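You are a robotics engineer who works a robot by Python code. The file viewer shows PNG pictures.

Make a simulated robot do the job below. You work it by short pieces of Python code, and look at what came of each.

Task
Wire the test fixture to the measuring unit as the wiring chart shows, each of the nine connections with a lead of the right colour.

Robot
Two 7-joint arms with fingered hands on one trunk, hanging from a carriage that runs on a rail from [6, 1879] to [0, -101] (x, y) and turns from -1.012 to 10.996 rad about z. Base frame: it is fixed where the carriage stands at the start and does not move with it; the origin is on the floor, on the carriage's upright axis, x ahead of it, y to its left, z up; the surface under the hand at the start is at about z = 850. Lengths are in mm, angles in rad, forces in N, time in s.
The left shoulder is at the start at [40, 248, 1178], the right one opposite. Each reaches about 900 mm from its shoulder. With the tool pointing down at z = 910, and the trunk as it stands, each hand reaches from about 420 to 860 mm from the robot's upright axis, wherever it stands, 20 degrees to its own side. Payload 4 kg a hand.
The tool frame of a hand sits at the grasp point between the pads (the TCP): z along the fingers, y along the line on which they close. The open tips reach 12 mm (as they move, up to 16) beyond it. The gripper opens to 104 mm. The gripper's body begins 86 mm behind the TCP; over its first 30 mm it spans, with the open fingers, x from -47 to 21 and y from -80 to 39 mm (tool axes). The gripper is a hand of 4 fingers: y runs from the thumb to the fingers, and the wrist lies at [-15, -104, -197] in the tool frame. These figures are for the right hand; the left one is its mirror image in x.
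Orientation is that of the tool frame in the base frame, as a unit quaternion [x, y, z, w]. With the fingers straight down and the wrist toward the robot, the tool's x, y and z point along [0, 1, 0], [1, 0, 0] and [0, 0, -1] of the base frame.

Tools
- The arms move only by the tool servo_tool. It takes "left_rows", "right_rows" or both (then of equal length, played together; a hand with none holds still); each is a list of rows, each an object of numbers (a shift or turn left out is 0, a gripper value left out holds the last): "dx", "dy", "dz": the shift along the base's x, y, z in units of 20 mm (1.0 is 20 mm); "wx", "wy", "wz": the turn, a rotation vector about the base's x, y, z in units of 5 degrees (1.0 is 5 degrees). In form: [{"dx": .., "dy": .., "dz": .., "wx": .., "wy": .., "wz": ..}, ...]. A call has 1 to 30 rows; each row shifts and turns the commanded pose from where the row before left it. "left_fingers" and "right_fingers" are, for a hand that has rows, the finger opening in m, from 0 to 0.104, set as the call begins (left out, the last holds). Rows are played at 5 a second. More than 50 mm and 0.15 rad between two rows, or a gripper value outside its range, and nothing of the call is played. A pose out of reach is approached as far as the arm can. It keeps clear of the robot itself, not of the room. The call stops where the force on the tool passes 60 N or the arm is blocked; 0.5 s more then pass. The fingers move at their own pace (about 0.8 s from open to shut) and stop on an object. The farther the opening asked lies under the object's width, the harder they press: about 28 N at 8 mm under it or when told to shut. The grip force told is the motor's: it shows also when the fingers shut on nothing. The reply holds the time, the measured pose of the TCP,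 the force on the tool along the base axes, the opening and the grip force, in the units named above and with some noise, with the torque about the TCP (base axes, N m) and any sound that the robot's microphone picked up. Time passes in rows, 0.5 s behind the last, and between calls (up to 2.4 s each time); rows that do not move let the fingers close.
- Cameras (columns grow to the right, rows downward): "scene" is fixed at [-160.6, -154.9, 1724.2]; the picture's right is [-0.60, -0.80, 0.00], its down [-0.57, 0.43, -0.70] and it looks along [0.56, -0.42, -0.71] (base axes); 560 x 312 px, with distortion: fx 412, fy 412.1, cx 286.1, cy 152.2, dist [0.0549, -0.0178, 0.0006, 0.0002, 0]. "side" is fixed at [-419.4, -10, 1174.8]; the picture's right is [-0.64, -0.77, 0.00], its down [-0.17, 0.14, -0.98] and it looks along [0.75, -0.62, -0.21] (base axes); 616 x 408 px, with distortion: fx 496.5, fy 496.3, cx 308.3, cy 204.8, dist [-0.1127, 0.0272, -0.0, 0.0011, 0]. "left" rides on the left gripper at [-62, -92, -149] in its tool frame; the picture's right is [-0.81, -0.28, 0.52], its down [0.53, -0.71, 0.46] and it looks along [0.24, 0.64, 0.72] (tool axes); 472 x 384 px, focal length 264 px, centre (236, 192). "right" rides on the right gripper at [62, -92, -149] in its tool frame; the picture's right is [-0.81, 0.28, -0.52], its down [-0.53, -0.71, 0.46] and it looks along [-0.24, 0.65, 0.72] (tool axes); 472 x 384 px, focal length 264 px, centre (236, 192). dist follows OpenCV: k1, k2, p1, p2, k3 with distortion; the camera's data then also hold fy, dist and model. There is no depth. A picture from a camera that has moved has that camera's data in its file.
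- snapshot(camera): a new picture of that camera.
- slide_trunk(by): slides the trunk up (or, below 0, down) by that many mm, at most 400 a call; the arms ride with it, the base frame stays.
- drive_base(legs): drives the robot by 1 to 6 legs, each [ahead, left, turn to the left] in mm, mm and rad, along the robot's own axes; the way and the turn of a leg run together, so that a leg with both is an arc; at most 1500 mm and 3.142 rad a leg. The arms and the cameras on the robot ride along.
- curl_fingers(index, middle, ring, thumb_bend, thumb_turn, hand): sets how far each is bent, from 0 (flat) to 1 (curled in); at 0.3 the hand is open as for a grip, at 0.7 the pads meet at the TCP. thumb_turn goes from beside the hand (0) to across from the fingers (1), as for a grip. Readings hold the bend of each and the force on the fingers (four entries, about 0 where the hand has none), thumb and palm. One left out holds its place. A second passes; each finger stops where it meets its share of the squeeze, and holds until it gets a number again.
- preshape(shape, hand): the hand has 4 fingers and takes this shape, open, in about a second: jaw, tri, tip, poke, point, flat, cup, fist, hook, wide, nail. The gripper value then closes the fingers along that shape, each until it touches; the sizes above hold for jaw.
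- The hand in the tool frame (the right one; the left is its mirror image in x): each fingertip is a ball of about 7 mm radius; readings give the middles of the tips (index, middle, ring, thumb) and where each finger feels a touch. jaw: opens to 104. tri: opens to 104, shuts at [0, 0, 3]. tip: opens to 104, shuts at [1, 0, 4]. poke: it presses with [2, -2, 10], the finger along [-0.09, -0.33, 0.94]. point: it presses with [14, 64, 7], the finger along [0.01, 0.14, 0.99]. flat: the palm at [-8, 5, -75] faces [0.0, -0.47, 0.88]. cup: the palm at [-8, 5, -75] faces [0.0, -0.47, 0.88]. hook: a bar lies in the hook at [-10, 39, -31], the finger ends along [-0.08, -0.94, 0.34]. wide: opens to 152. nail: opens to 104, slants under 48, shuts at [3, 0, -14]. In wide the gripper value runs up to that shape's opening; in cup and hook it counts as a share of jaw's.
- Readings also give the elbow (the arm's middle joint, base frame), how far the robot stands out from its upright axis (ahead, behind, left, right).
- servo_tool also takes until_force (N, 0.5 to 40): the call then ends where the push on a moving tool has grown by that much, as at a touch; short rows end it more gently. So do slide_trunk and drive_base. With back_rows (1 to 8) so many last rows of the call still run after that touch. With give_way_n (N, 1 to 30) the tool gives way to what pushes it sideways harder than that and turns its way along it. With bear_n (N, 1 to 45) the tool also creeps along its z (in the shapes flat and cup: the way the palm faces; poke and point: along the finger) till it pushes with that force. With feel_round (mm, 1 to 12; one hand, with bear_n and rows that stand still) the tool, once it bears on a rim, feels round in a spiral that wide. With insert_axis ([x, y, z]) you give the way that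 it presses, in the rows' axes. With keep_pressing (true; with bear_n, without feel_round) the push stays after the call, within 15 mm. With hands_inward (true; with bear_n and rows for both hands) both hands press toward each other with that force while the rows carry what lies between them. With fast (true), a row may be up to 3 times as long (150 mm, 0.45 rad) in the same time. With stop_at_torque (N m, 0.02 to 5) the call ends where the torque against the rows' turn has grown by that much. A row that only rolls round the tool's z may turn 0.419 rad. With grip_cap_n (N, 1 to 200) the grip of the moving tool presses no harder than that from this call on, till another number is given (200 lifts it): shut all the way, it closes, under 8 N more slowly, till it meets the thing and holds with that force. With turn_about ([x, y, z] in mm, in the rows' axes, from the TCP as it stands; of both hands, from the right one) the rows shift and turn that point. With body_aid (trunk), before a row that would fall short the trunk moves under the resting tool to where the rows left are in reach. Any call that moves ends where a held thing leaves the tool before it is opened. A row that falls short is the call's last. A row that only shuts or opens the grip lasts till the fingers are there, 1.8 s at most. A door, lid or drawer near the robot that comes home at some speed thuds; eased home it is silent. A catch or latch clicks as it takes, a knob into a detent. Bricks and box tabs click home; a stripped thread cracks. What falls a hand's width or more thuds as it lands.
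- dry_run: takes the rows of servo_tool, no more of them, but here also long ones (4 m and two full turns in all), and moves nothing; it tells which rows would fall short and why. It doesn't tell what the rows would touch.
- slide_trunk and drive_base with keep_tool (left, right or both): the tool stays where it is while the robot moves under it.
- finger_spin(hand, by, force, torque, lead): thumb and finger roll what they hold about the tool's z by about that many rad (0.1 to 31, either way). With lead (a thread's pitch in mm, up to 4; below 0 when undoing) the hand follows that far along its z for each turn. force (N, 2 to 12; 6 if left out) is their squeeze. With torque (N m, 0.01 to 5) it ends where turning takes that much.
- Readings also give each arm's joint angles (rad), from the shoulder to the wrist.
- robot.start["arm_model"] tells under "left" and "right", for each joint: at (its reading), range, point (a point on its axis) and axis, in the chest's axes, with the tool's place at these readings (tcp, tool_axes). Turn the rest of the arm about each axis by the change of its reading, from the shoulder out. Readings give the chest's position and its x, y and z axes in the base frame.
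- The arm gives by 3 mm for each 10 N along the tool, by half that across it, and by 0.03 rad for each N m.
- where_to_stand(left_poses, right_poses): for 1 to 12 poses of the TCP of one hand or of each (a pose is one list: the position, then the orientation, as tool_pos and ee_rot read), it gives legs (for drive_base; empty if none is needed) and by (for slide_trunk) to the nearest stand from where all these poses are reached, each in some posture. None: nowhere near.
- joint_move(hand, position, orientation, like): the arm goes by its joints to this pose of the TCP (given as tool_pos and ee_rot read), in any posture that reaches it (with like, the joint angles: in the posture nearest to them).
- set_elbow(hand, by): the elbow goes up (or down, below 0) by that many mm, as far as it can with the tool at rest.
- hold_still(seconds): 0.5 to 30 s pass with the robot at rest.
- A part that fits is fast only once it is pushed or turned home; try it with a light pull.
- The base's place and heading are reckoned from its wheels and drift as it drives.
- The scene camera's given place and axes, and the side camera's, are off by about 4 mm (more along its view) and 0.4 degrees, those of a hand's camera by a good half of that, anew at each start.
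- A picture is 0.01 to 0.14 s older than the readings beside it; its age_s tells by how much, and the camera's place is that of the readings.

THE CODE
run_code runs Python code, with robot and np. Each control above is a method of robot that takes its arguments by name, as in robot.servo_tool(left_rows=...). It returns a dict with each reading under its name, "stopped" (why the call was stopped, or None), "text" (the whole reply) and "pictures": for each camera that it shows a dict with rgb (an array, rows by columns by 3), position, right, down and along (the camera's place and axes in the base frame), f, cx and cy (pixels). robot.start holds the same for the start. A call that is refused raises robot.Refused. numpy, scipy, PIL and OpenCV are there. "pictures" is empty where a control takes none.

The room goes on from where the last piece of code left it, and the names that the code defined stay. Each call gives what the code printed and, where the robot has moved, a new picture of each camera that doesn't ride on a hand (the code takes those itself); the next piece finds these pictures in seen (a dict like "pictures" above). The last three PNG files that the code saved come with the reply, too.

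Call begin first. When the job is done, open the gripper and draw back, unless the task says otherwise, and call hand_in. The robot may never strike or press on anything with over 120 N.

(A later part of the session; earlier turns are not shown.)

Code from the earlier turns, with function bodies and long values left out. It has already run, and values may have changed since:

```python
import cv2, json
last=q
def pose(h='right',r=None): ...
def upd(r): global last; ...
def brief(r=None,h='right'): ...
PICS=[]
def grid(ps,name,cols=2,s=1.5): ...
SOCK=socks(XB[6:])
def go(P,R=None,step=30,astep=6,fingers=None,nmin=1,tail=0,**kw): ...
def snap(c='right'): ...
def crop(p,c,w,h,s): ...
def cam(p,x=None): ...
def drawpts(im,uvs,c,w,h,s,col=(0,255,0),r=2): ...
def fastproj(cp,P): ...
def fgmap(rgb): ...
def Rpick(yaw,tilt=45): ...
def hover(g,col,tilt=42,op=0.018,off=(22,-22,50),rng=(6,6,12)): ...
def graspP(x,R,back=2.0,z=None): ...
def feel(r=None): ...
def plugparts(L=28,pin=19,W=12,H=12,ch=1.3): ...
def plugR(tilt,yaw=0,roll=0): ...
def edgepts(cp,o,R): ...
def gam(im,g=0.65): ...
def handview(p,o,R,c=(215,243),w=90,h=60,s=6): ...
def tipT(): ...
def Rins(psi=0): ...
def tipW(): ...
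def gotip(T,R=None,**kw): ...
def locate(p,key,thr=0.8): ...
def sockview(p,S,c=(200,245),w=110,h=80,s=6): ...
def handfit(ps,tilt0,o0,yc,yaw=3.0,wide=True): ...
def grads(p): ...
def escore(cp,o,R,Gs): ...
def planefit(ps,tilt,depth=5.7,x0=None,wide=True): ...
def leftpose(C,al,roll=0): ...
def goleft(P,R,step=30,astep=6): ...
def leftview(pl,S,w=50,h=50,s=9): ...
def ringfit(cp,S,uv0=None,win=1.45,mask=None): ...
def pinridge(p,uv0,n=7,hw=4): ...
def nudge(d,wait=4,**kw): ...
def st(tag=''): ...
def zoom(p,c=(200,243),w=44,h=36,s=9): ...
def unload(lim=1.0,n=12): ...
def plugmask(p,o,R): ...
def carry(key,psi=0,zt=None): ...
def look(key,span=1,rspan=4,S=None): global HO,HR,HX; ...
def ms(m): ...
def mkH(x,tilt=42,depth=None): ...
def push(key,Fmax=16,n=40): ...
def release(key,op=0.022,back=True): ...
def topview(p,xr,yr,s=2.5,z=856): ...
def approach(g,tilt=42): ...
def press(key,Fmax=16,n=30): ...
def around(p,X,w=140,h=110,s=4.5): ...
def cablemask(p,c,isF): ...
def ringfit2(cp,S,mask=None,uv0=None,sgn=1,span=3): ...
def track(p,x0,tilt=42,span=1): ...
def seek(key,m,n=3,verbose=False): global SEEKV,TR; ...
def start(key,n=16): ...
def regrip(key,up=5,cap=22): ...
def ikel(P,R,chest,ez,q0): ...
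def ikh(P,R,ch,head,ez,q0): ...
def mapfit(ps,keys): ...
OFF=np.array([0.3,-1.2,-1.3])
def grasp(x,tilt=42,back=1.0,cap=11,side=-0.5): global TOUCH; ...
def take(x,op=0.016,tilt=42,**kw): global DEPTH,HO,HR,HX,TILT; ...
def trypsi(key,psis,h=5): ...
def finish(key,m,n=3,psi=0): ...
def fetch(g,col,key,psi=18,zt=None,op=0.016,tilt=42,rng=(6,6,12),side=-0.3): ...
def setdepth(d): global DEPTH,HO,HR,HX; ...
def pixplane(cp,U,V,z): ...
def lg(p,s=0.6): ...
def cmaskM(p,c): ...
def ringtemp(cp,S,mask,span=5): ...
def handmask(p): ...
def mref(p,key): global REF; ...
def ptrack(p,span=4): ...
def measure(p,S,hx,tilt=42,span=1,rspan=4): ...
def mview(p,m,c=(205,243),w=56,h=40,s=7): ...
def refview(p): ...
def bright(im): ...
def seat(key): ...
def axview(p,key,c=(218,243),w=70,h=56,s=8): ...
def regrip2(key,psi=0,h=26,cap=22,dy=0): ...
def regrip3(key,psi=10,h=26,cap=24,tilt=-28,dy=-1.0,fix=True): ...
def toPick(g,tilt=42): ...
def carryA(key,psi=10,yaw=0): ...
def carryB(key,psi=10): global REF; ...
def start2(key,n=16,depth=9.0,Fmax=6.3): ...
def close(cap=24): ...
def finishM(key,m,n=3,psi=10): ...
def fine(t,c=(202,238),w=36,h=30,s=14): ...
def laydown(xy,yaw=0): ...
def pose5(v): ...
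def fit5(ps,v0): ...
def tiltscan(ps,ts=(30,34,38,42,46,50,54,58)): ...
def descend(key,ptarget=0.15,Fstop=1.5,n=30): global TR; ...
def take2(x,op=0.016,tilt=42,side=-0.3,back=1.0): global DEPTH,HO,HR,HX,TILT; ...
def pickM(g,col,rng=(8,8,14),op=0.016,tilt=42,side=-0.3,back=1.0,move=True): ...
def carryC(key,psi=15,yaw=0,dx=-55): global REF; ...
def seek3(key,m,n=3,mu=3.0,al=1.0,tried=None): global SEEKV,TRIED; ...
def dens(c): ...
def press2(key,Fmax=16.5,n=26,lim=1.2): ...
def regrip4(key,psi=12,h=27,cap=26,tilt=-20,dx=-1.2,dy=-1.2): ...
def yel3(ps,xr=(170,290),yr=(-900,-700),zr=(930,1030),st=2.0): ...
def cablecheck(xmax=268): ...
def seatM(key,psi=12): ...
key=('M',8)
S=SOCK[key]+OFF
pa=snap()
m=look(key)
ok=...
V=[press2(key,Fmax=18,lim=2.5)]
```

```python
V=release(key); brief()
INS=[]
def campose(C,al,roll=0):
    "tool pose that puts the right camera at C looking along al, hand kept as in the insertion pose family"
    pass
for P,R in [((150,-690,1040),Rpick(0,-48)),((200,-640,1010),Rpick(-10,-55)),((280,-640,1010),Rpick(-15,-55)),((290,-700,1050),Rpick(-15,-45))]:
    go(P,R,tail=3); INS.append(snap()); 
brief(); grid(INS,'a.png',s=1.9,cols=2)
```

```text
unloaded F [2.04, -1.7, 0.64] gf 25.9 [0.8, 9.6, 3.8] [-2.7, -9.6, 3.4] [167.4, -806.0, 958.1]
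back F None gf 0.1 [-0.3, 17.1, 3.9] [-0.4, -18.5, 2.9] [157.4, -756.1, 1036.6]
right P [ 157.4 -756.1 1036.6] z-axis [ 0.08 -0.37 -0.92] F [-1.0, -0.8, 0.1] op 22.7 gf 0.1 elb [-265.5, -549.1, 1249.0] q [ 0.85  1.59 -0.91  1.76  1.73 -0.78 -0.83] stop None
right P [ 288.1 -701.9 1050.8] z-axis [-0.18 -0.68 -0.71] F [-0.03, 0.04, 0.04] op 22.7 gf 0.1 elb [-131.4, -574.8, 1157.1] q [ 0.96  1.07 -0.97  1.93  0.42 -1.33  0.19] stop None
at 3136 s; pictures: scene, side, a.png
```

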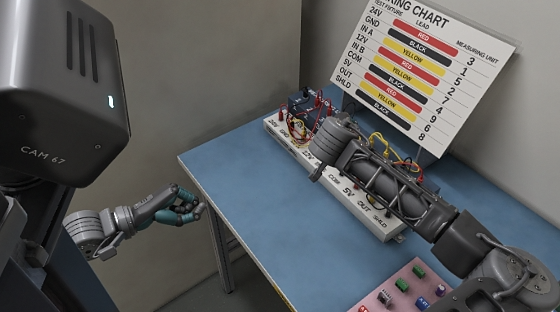

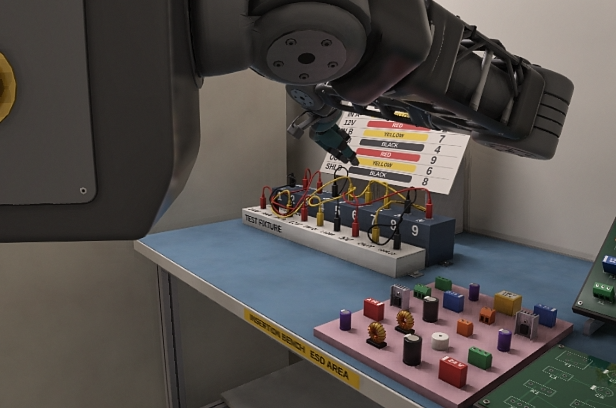

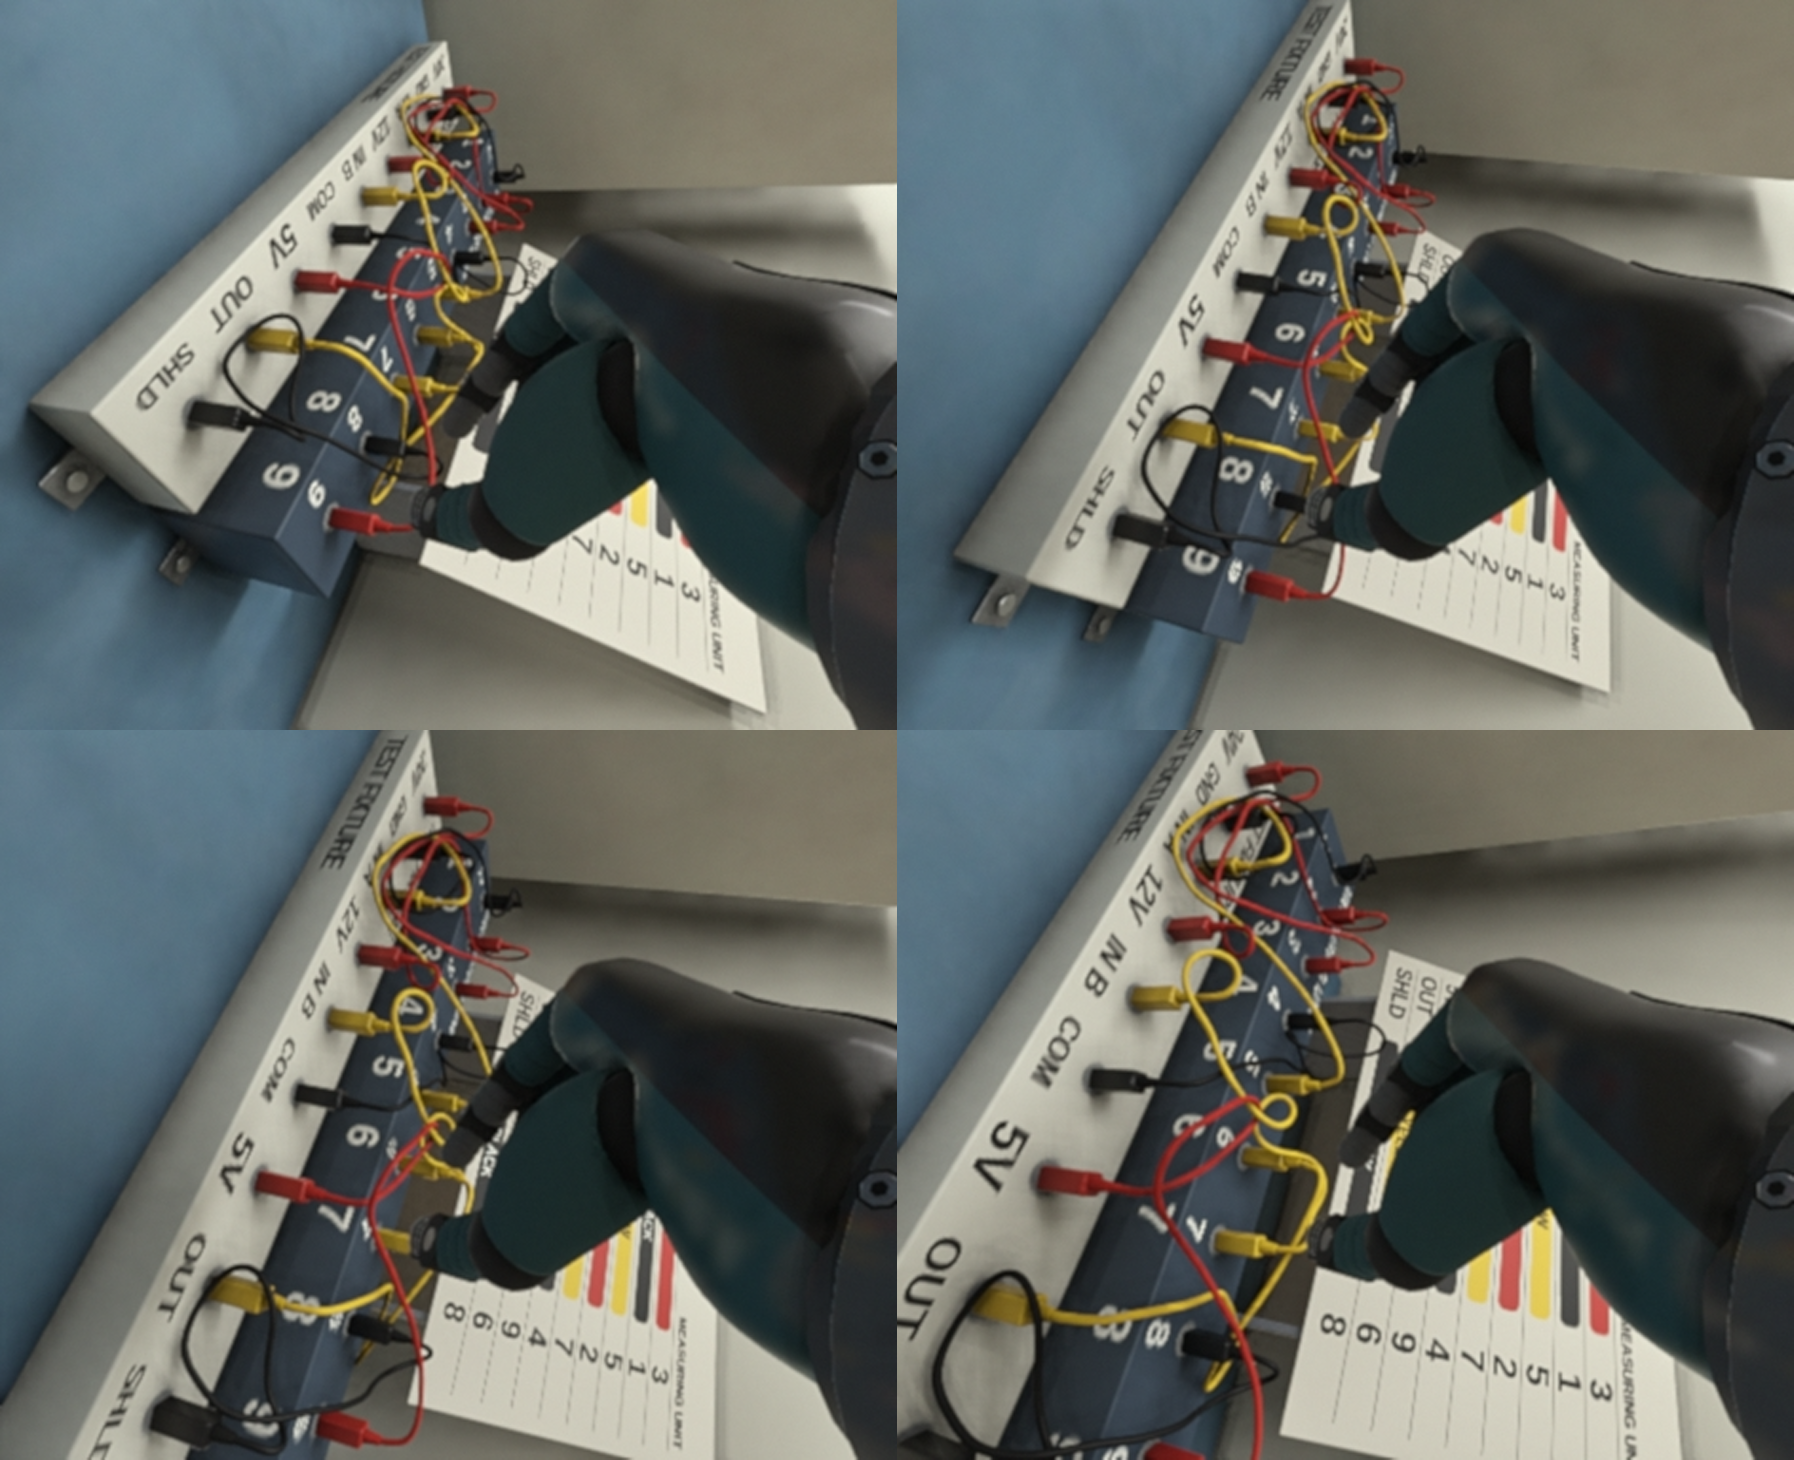

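```python
for P,R in [((380,-650,1020),Rpick(-15,-55)),((450,-640,1015),Rpick(-20,-55)),((440,-690,1060),Rpick(-15,-45)),((470,-620,985),Rpick(-30,-55))]:
    r=go(P,R,tail=3); INS.append(snap()); brief()
def seatview(p,k,w=70,h=40):
    cp=cam(p); S=SOCK[k]+OFF; c=fastproj(cp,(S+[0,0,18])[None])[0]; d=np.linalg.norm(cp['position']-S); f=200/d; w,h=w*f,h*f; s=250/w
    im=crop(p,c,w,h,s); im=gam(np.clip(im*(230/max(90,np.percentile(im,98))),0,255),0.7)
    t=np.linspace(0,2*np.pi,20)
    for z,col in((0,(255,0,255)),(32.5,(0,255,0))): drawpts(im,fastproj(cp,S+[0,0,z]+(9 if z==0 else 7.5)*np.stack([np.cos(t),np.sin(t),0*t],1)),c,w,h,s,col,1)
    cv2.putText(im,'%s%d %d'%(k[0],k[1]+1,d),(3,12),0,0.45,(0,255,255),1); return im
def bestviews(k,n=2):
    S=SOCK[k]+OFF; L=[]
    for p in INS:
        cp=cam(p); c=fastproj(cp,(S+[0,0,30])[None])[0]
        if 30<c[0]<(212 if 170<c[1]<290 else 235) and 12<c[1]<372: L.append((np.linalg.norm(cp['position']-S),p['id'],p))
    return [x[2] for x in sorted(L,key=lambda x:x[0])[:n]]
for row,name in(('F','a.png'),('M','b.png')):
    V=[]
    for i in range(9):
        b=bestviews((row,i)); V+=[seatview(p,(row,i)) for p in b]+[np.zeros((10,10,3),np.uint8)]*(2-len(b))
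    grid(V,name,s=1.2,cols=6)
```

```text
right P [ 379.9 -650.9 1019.3] z-axis [-0.21 -0.79 -0.57] F [0.26, 0.35, -0.2] op 22.7 gf 0.1 elb [-23.0, -551.9, 1122.4] q [ 1.02  0.73 -1.14  1.73  0.1  -1.46  0.23] stop None
right P [ 450.4 -637.6 1014.7] z-axis [-0.28 -0.77 -0.57] F [0.23, -0.22, -0.18] op 22.7 gf 0.2 elb [58.3, -516.8, 1117.4] q [ 1.1   0.46 -1.16  1.4   0.04 -1.48  0.24] stop None
right P [ 440.  -689.4 1058.7] z-axis [-0.18 -0.68 -0.71] F [0.2, -0.04, -0.05] op 22.7 gf 0.2 elb [24.5, -543.3, 1143.1] q [ 1.15  0.59 -1.02  1.42  0.31 -1.34  0.09] stop None
right P [ 469.7 -620.7  983.9] z-axis [-0.41 -0.71 -0.58] F [0.13, -0.22, -0.06] op 22.7 gf 0.0 elb [105.5, -473.0, 1115.1] q [ 1.11  0.26 -1.19  1.13 -0.02 -1.55  0.36] stop None
at 3141 s; pictures: scene, side, a.png, b.png
```

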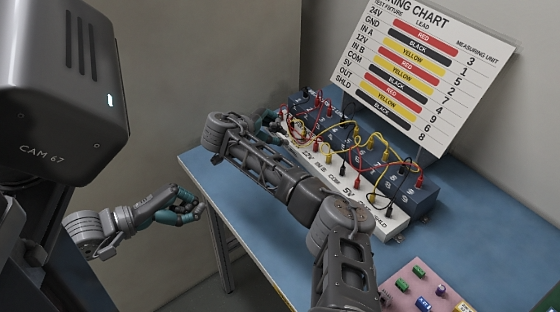

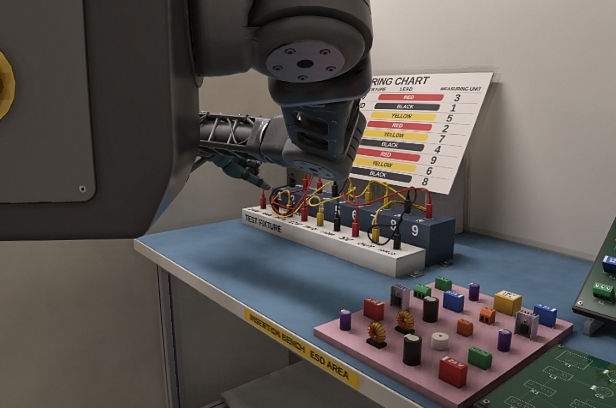

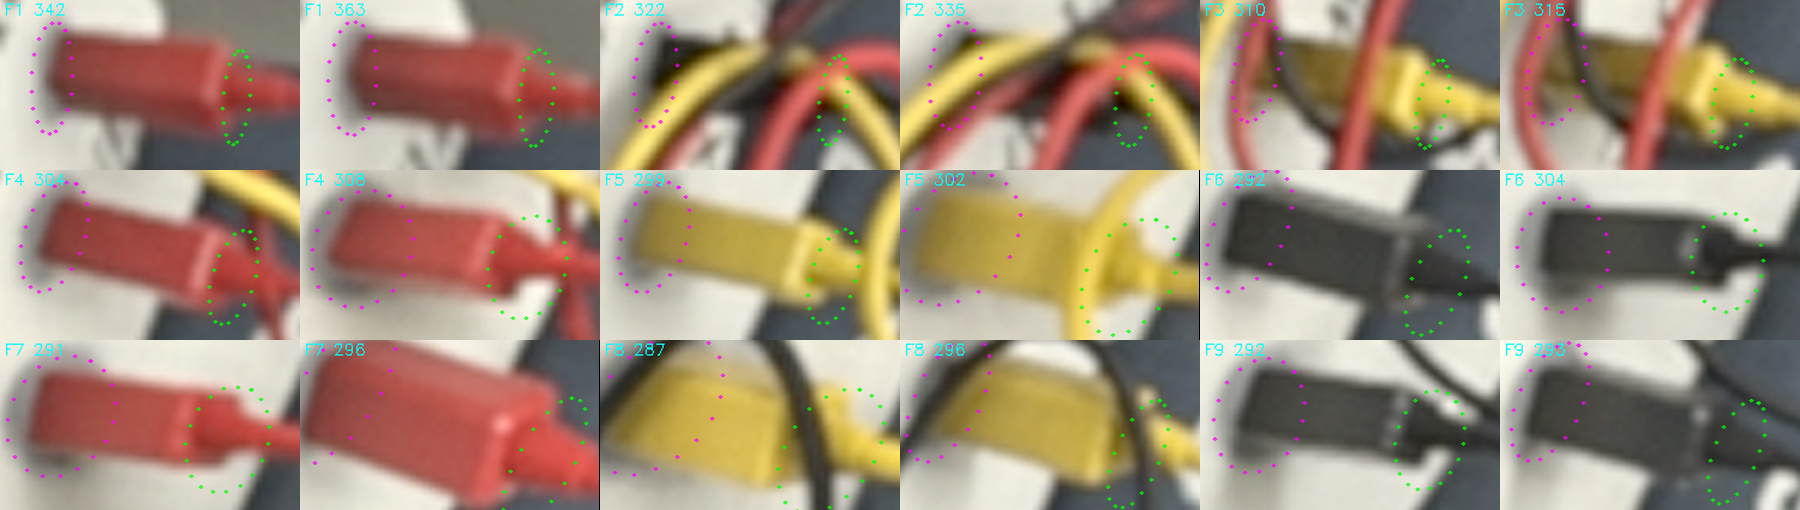

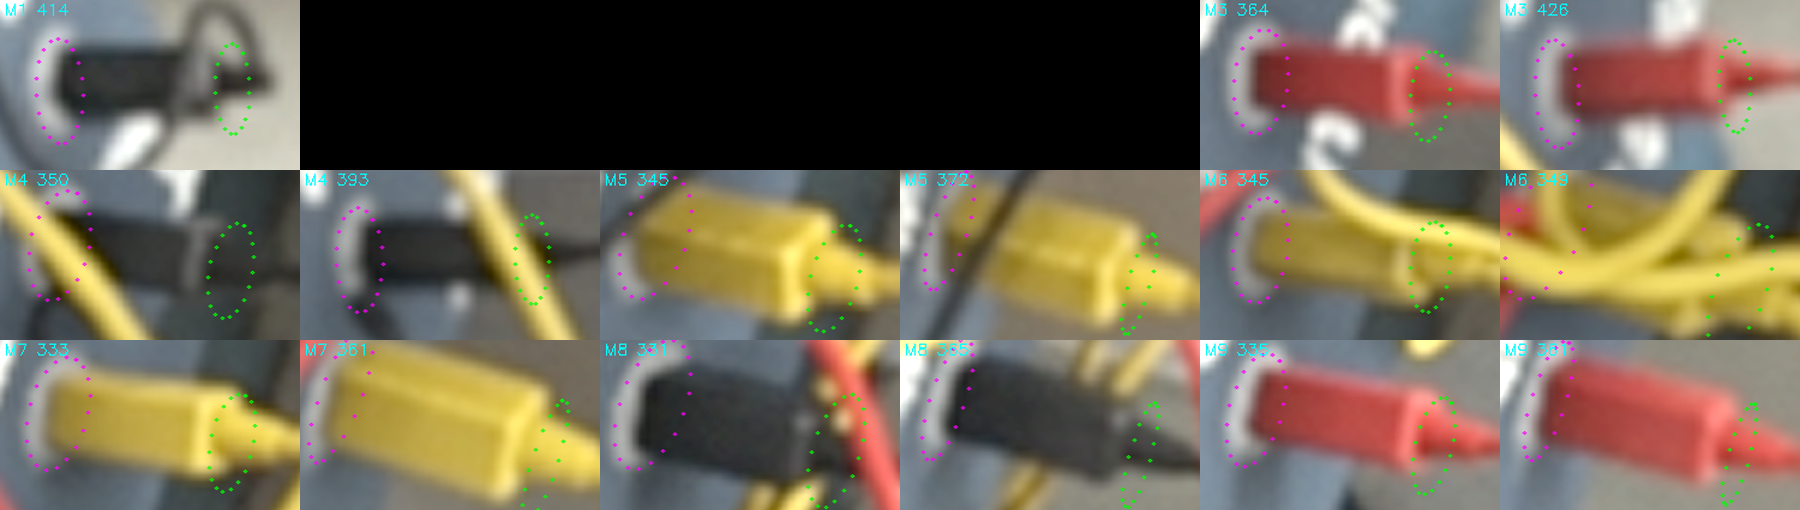

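```python
N=[]
for P,R in [((470,-680,1060),Rpick(-20,-45)),((490,-730,1075),Rpick(-10,-42)),((500,-700,1060),Rpick(-30,-20))]:
    r=go(P,R,tail=3); N.append(snap()); brief()
V=[]
for k in [('F',1),('F',2),('M',0),('M',1)]:
    V+=[seatview(p,k) for p in N]
grid(V,'a.png',s=1.2,cols=6)
grid([bright(around(p,np.array([520,-750,930.]),170,170,3.6)) for p in N],'b.png',s=1,cols=3)
```

```text
right P [ 471.2 -681.8 1061.8] z-axis [-0.25 -0.67 -0.7 ] F [0.4, -0.24, -0.03] op 22.7 gf 0.0 elb [71.1, -521.2, 1146.6] q [ 1.2   0.44 -1.04  1.24  0.24 -1.38  0.14] stop None
right P [ 489.  -730.  1074.8] z-axis [-0.12 -0.66 -0.74] F [0.25, -0.43, 0.09] op 22.7 gf 0.0 elb [66.0, -528.4, 1163.2] q [ 1.25  0.46 -0.98  1.09  0.42 -1.15 -0.13] stop None
right P [ 500.3 -699.9 1059.3] z-axis [-0.17 -0.29 -0.94] F [-0.02, -0.34, -0.1] op 22.7 gf 0.1 elb [109.1, -503.4, 1176.1] q [ 1.29  0.31 -0.85  0.87  0.47 -1.29  0.18] stop None
at 3146 s; pictures: scene, side, a.png, b.png
```

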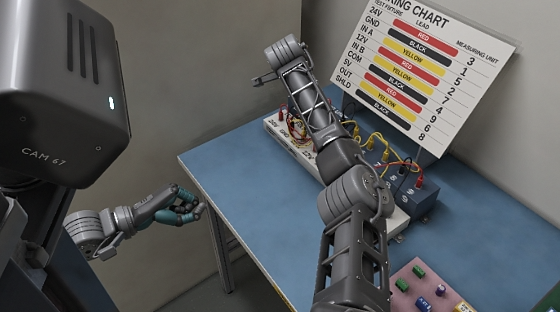

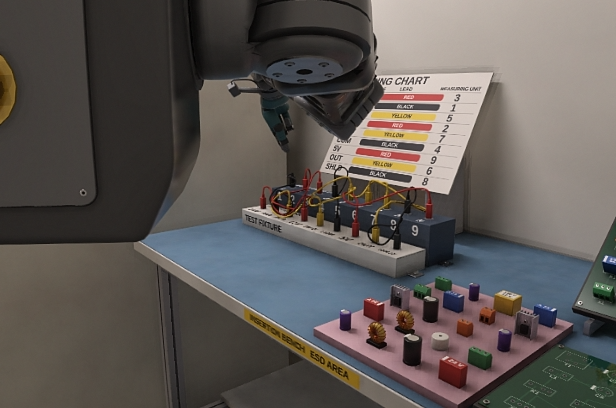

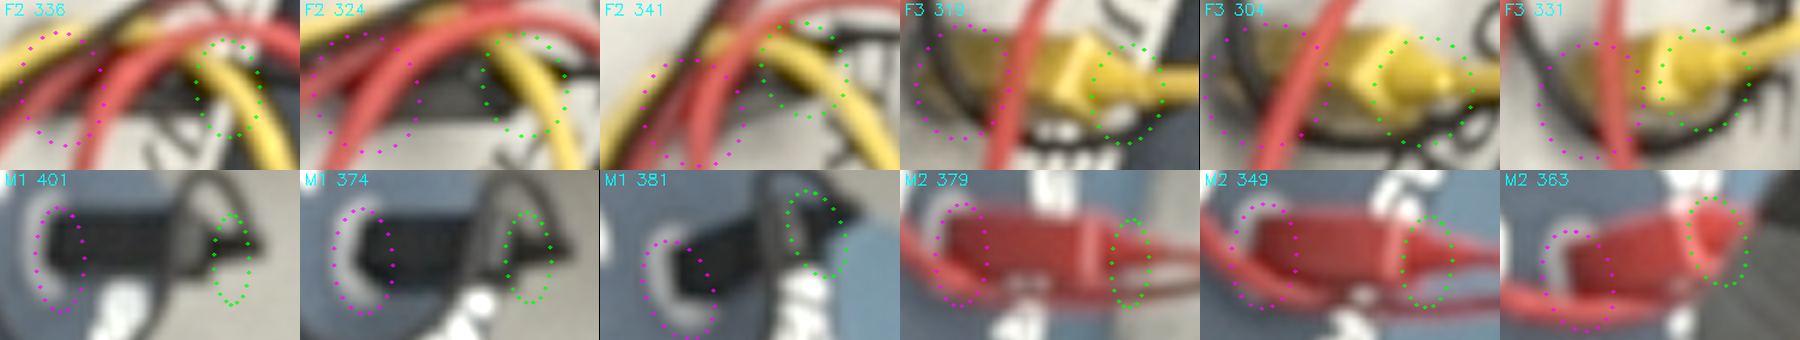

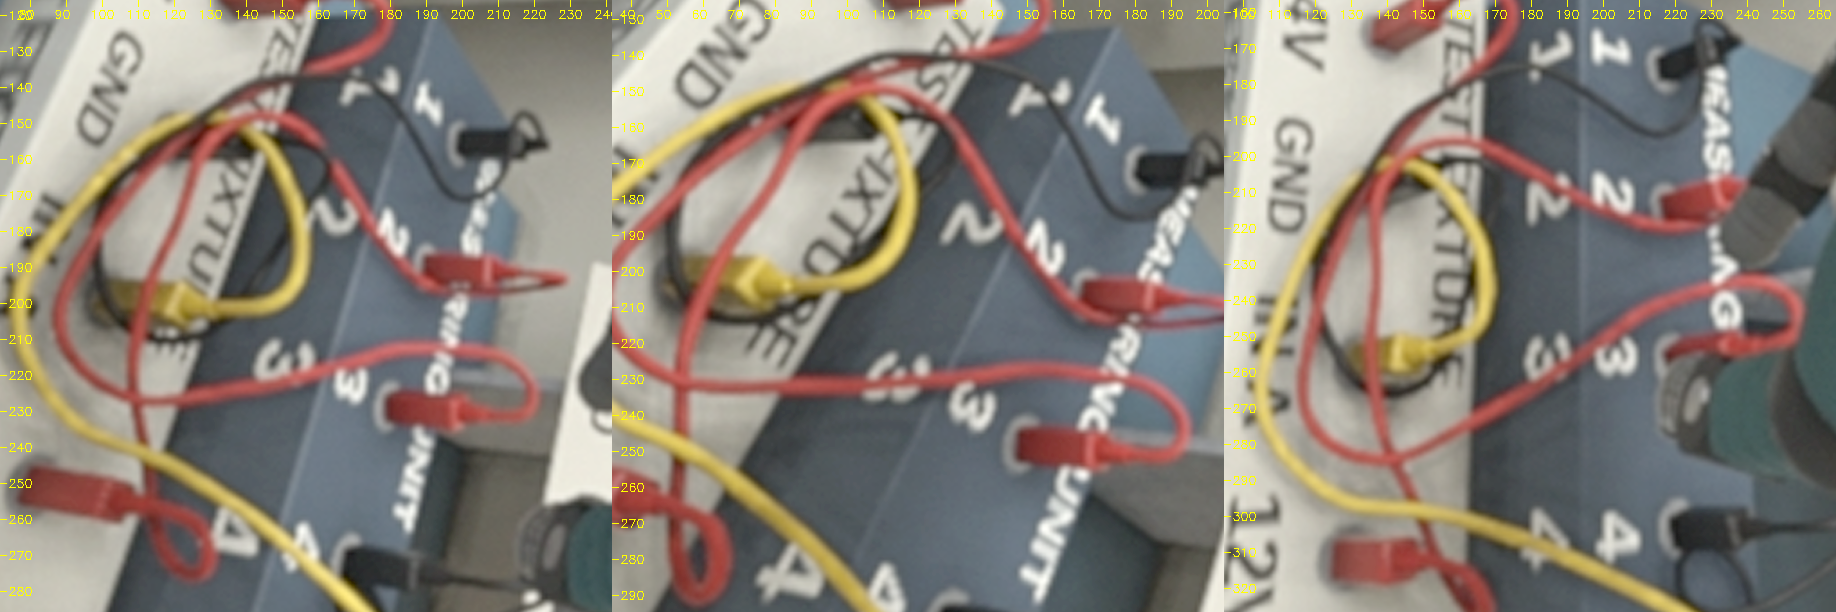

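```python
go((440,-600,1060),Rpick(-30,-20)); go((420,-560,1000),Rpick(-45,-50),tail=3); pg=snap(); brief()
go((300,-560,1070),Rpick(-30,-10)); go((200,-520,1100),Rpick(-30,0),fingers=0.09,tail=3); brief()
P,R=pose('left'); goleft(P+[40,90,30],R)
V=[seatview(PICS[610],('F',1)),seatview(PICS[660],('F',1)),seatview(pg,('F',1)),seatview(pg,('F',0)),seatview(pg,('F',2))]
grid(V,'a.png',s=1.3,cols=5)
s0=robot.start['pictures']; s1={c:snap(c) for c in('scene','side')}
grid([s0['side'],s1['side'],s0['scene'],s1['scene']],'b.png',s=1.5,cols=2)
```

```text
right P [ 420.4 -560.7 1000.8] z-axis [-0.54 -0.54 -0.64] F [-0.17, 0.08, -0.1] op 22.7 gf 0.0 elb [104.3, -478.1, 1123.9] q [ 1.14  0.27 -1.22  1.3   0.08 -1.92  0.57] stop None
right P [ 199.8 -519.1 1098.6] z-axis [-0. -0. -1.] F [-0.09, 0.44, -0.01] op 86.9 gf 0.1 elb [-207.3, -559.8, 1153.2] q [ 0.47  1.22 -0.2   2.4   1.08 -1.55  0.77] stop None
left P [ 381.1 -234.5 1055. ] z-axis [-0.45 -0.7  -0.56] F [0.2, 0.6, -1.0] op 0.0 gf 0.1 elb [448.1, 317.0, 1192.3] q [ 1.24  1.21 -1.69  2.22  0.9   0.19  0.91] stop None
at 3153 s; pictures: scene, side, a.png, b.png
```

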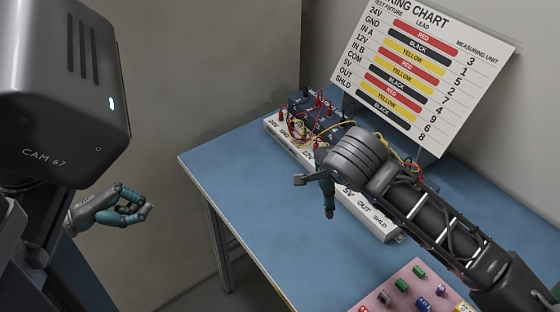

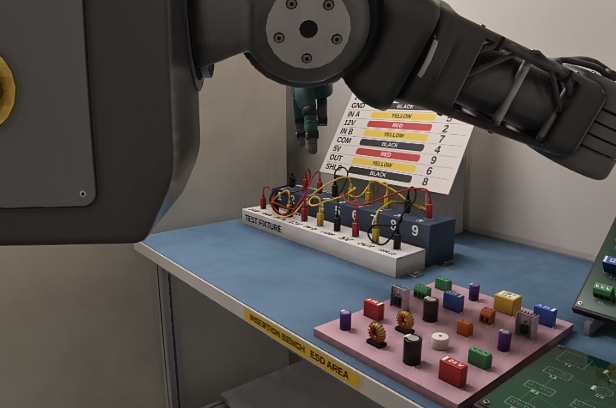

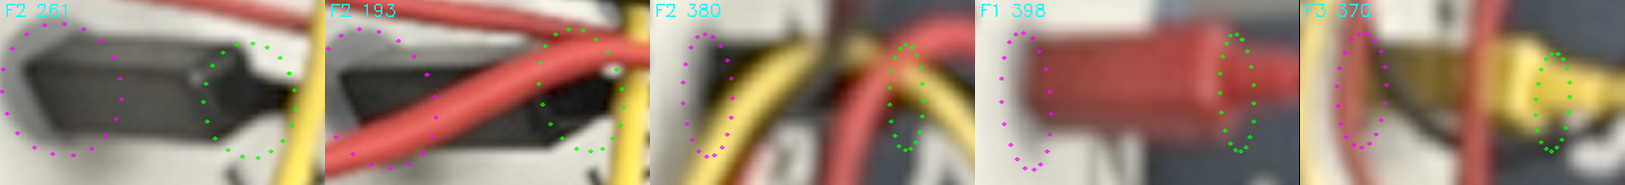

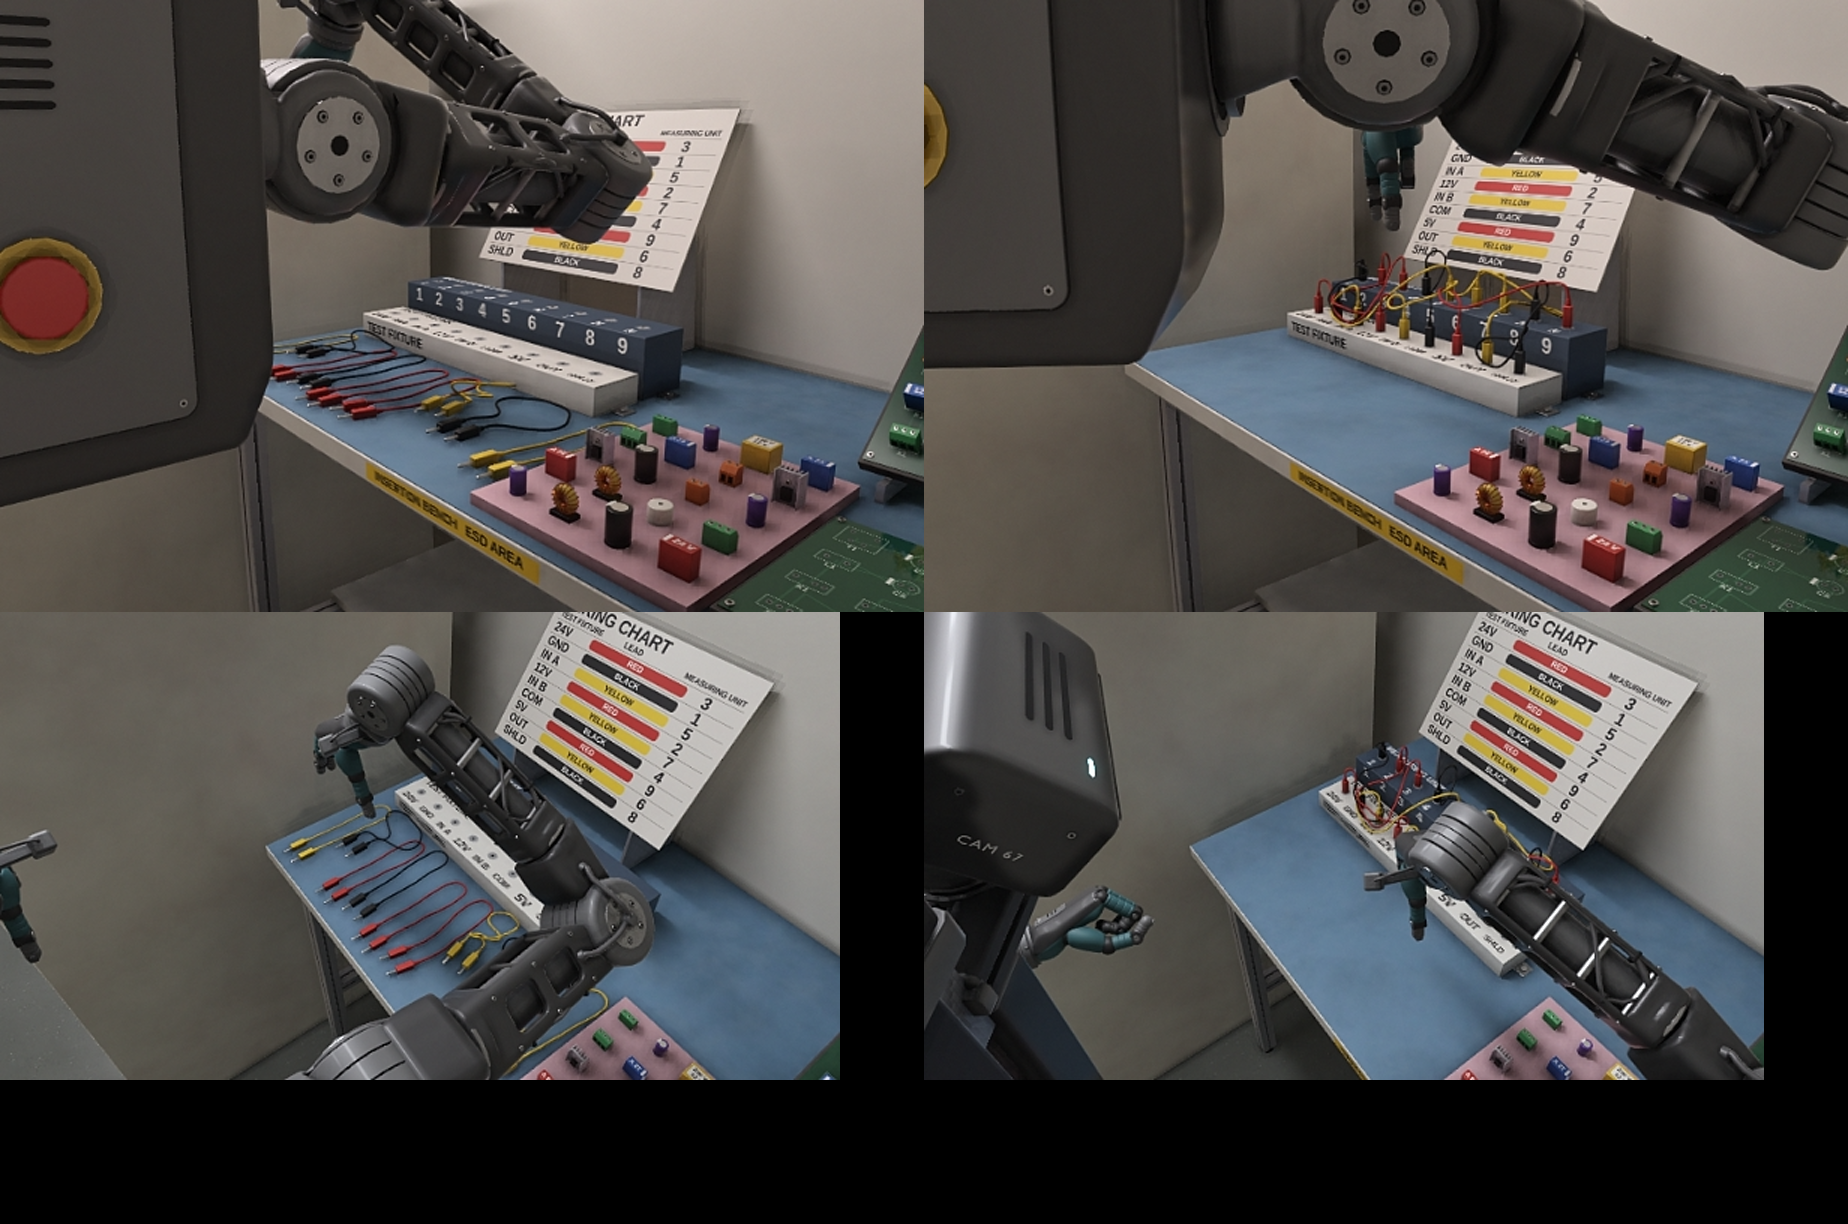

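```python
upd(robot.preshape(shape='jaw',hand='left')); upd(robot.hold_still(seconds=5)); brief(); brief(h='left')
sd=snap('side'); grid([bright(zoom(sd,c=(350,215),w=230,h=130,s=6))],'a.png',s=1,cols=1)
```

```text
right P [ 199.7 -520.4 1099.1] z-axis [-0. -0. -1.] F [0.06, -0.06, 0.08] op 86.9 gf 0.1 elb [-210.6, -559.9, 1148.4] q [ 0.46  1.22 -0.2   2.4   1.08 -1.55  0.77] stop None
left P [ 381.5 -234.8 1055.2] z-axis [-0.45 -0.7  -0.56] F [-0.01, -0.03, -0.07] op 102.9 gf 0.1 elb [445.2, 314.3, 1194.8] q [ 1.25  1.21 -1.69  2.22  0.9   0.19  0.91] stop None
at 3160 s; pictures: scene, side, a.png
```

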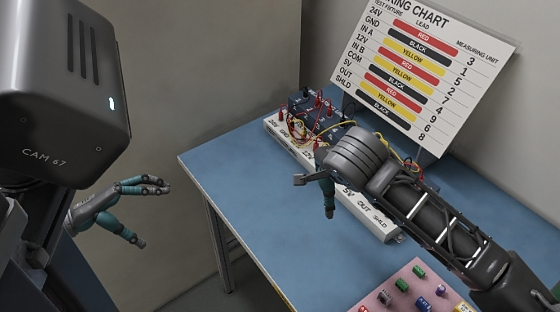

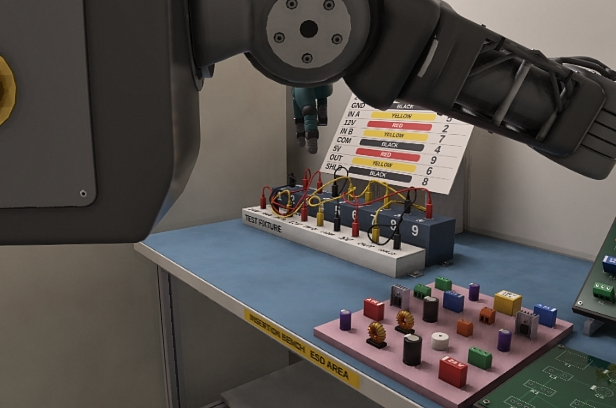

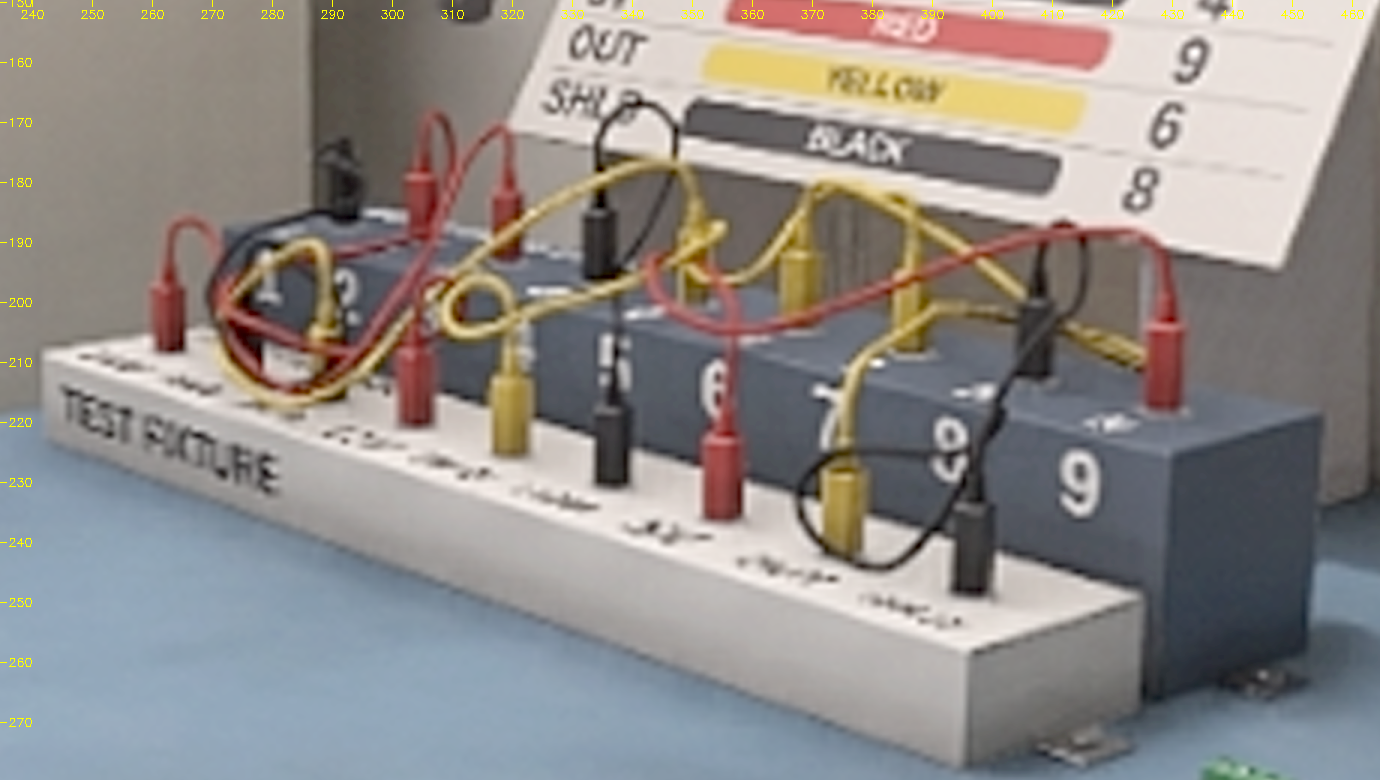

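Request:
hand_in()

```text
Handed in.
```

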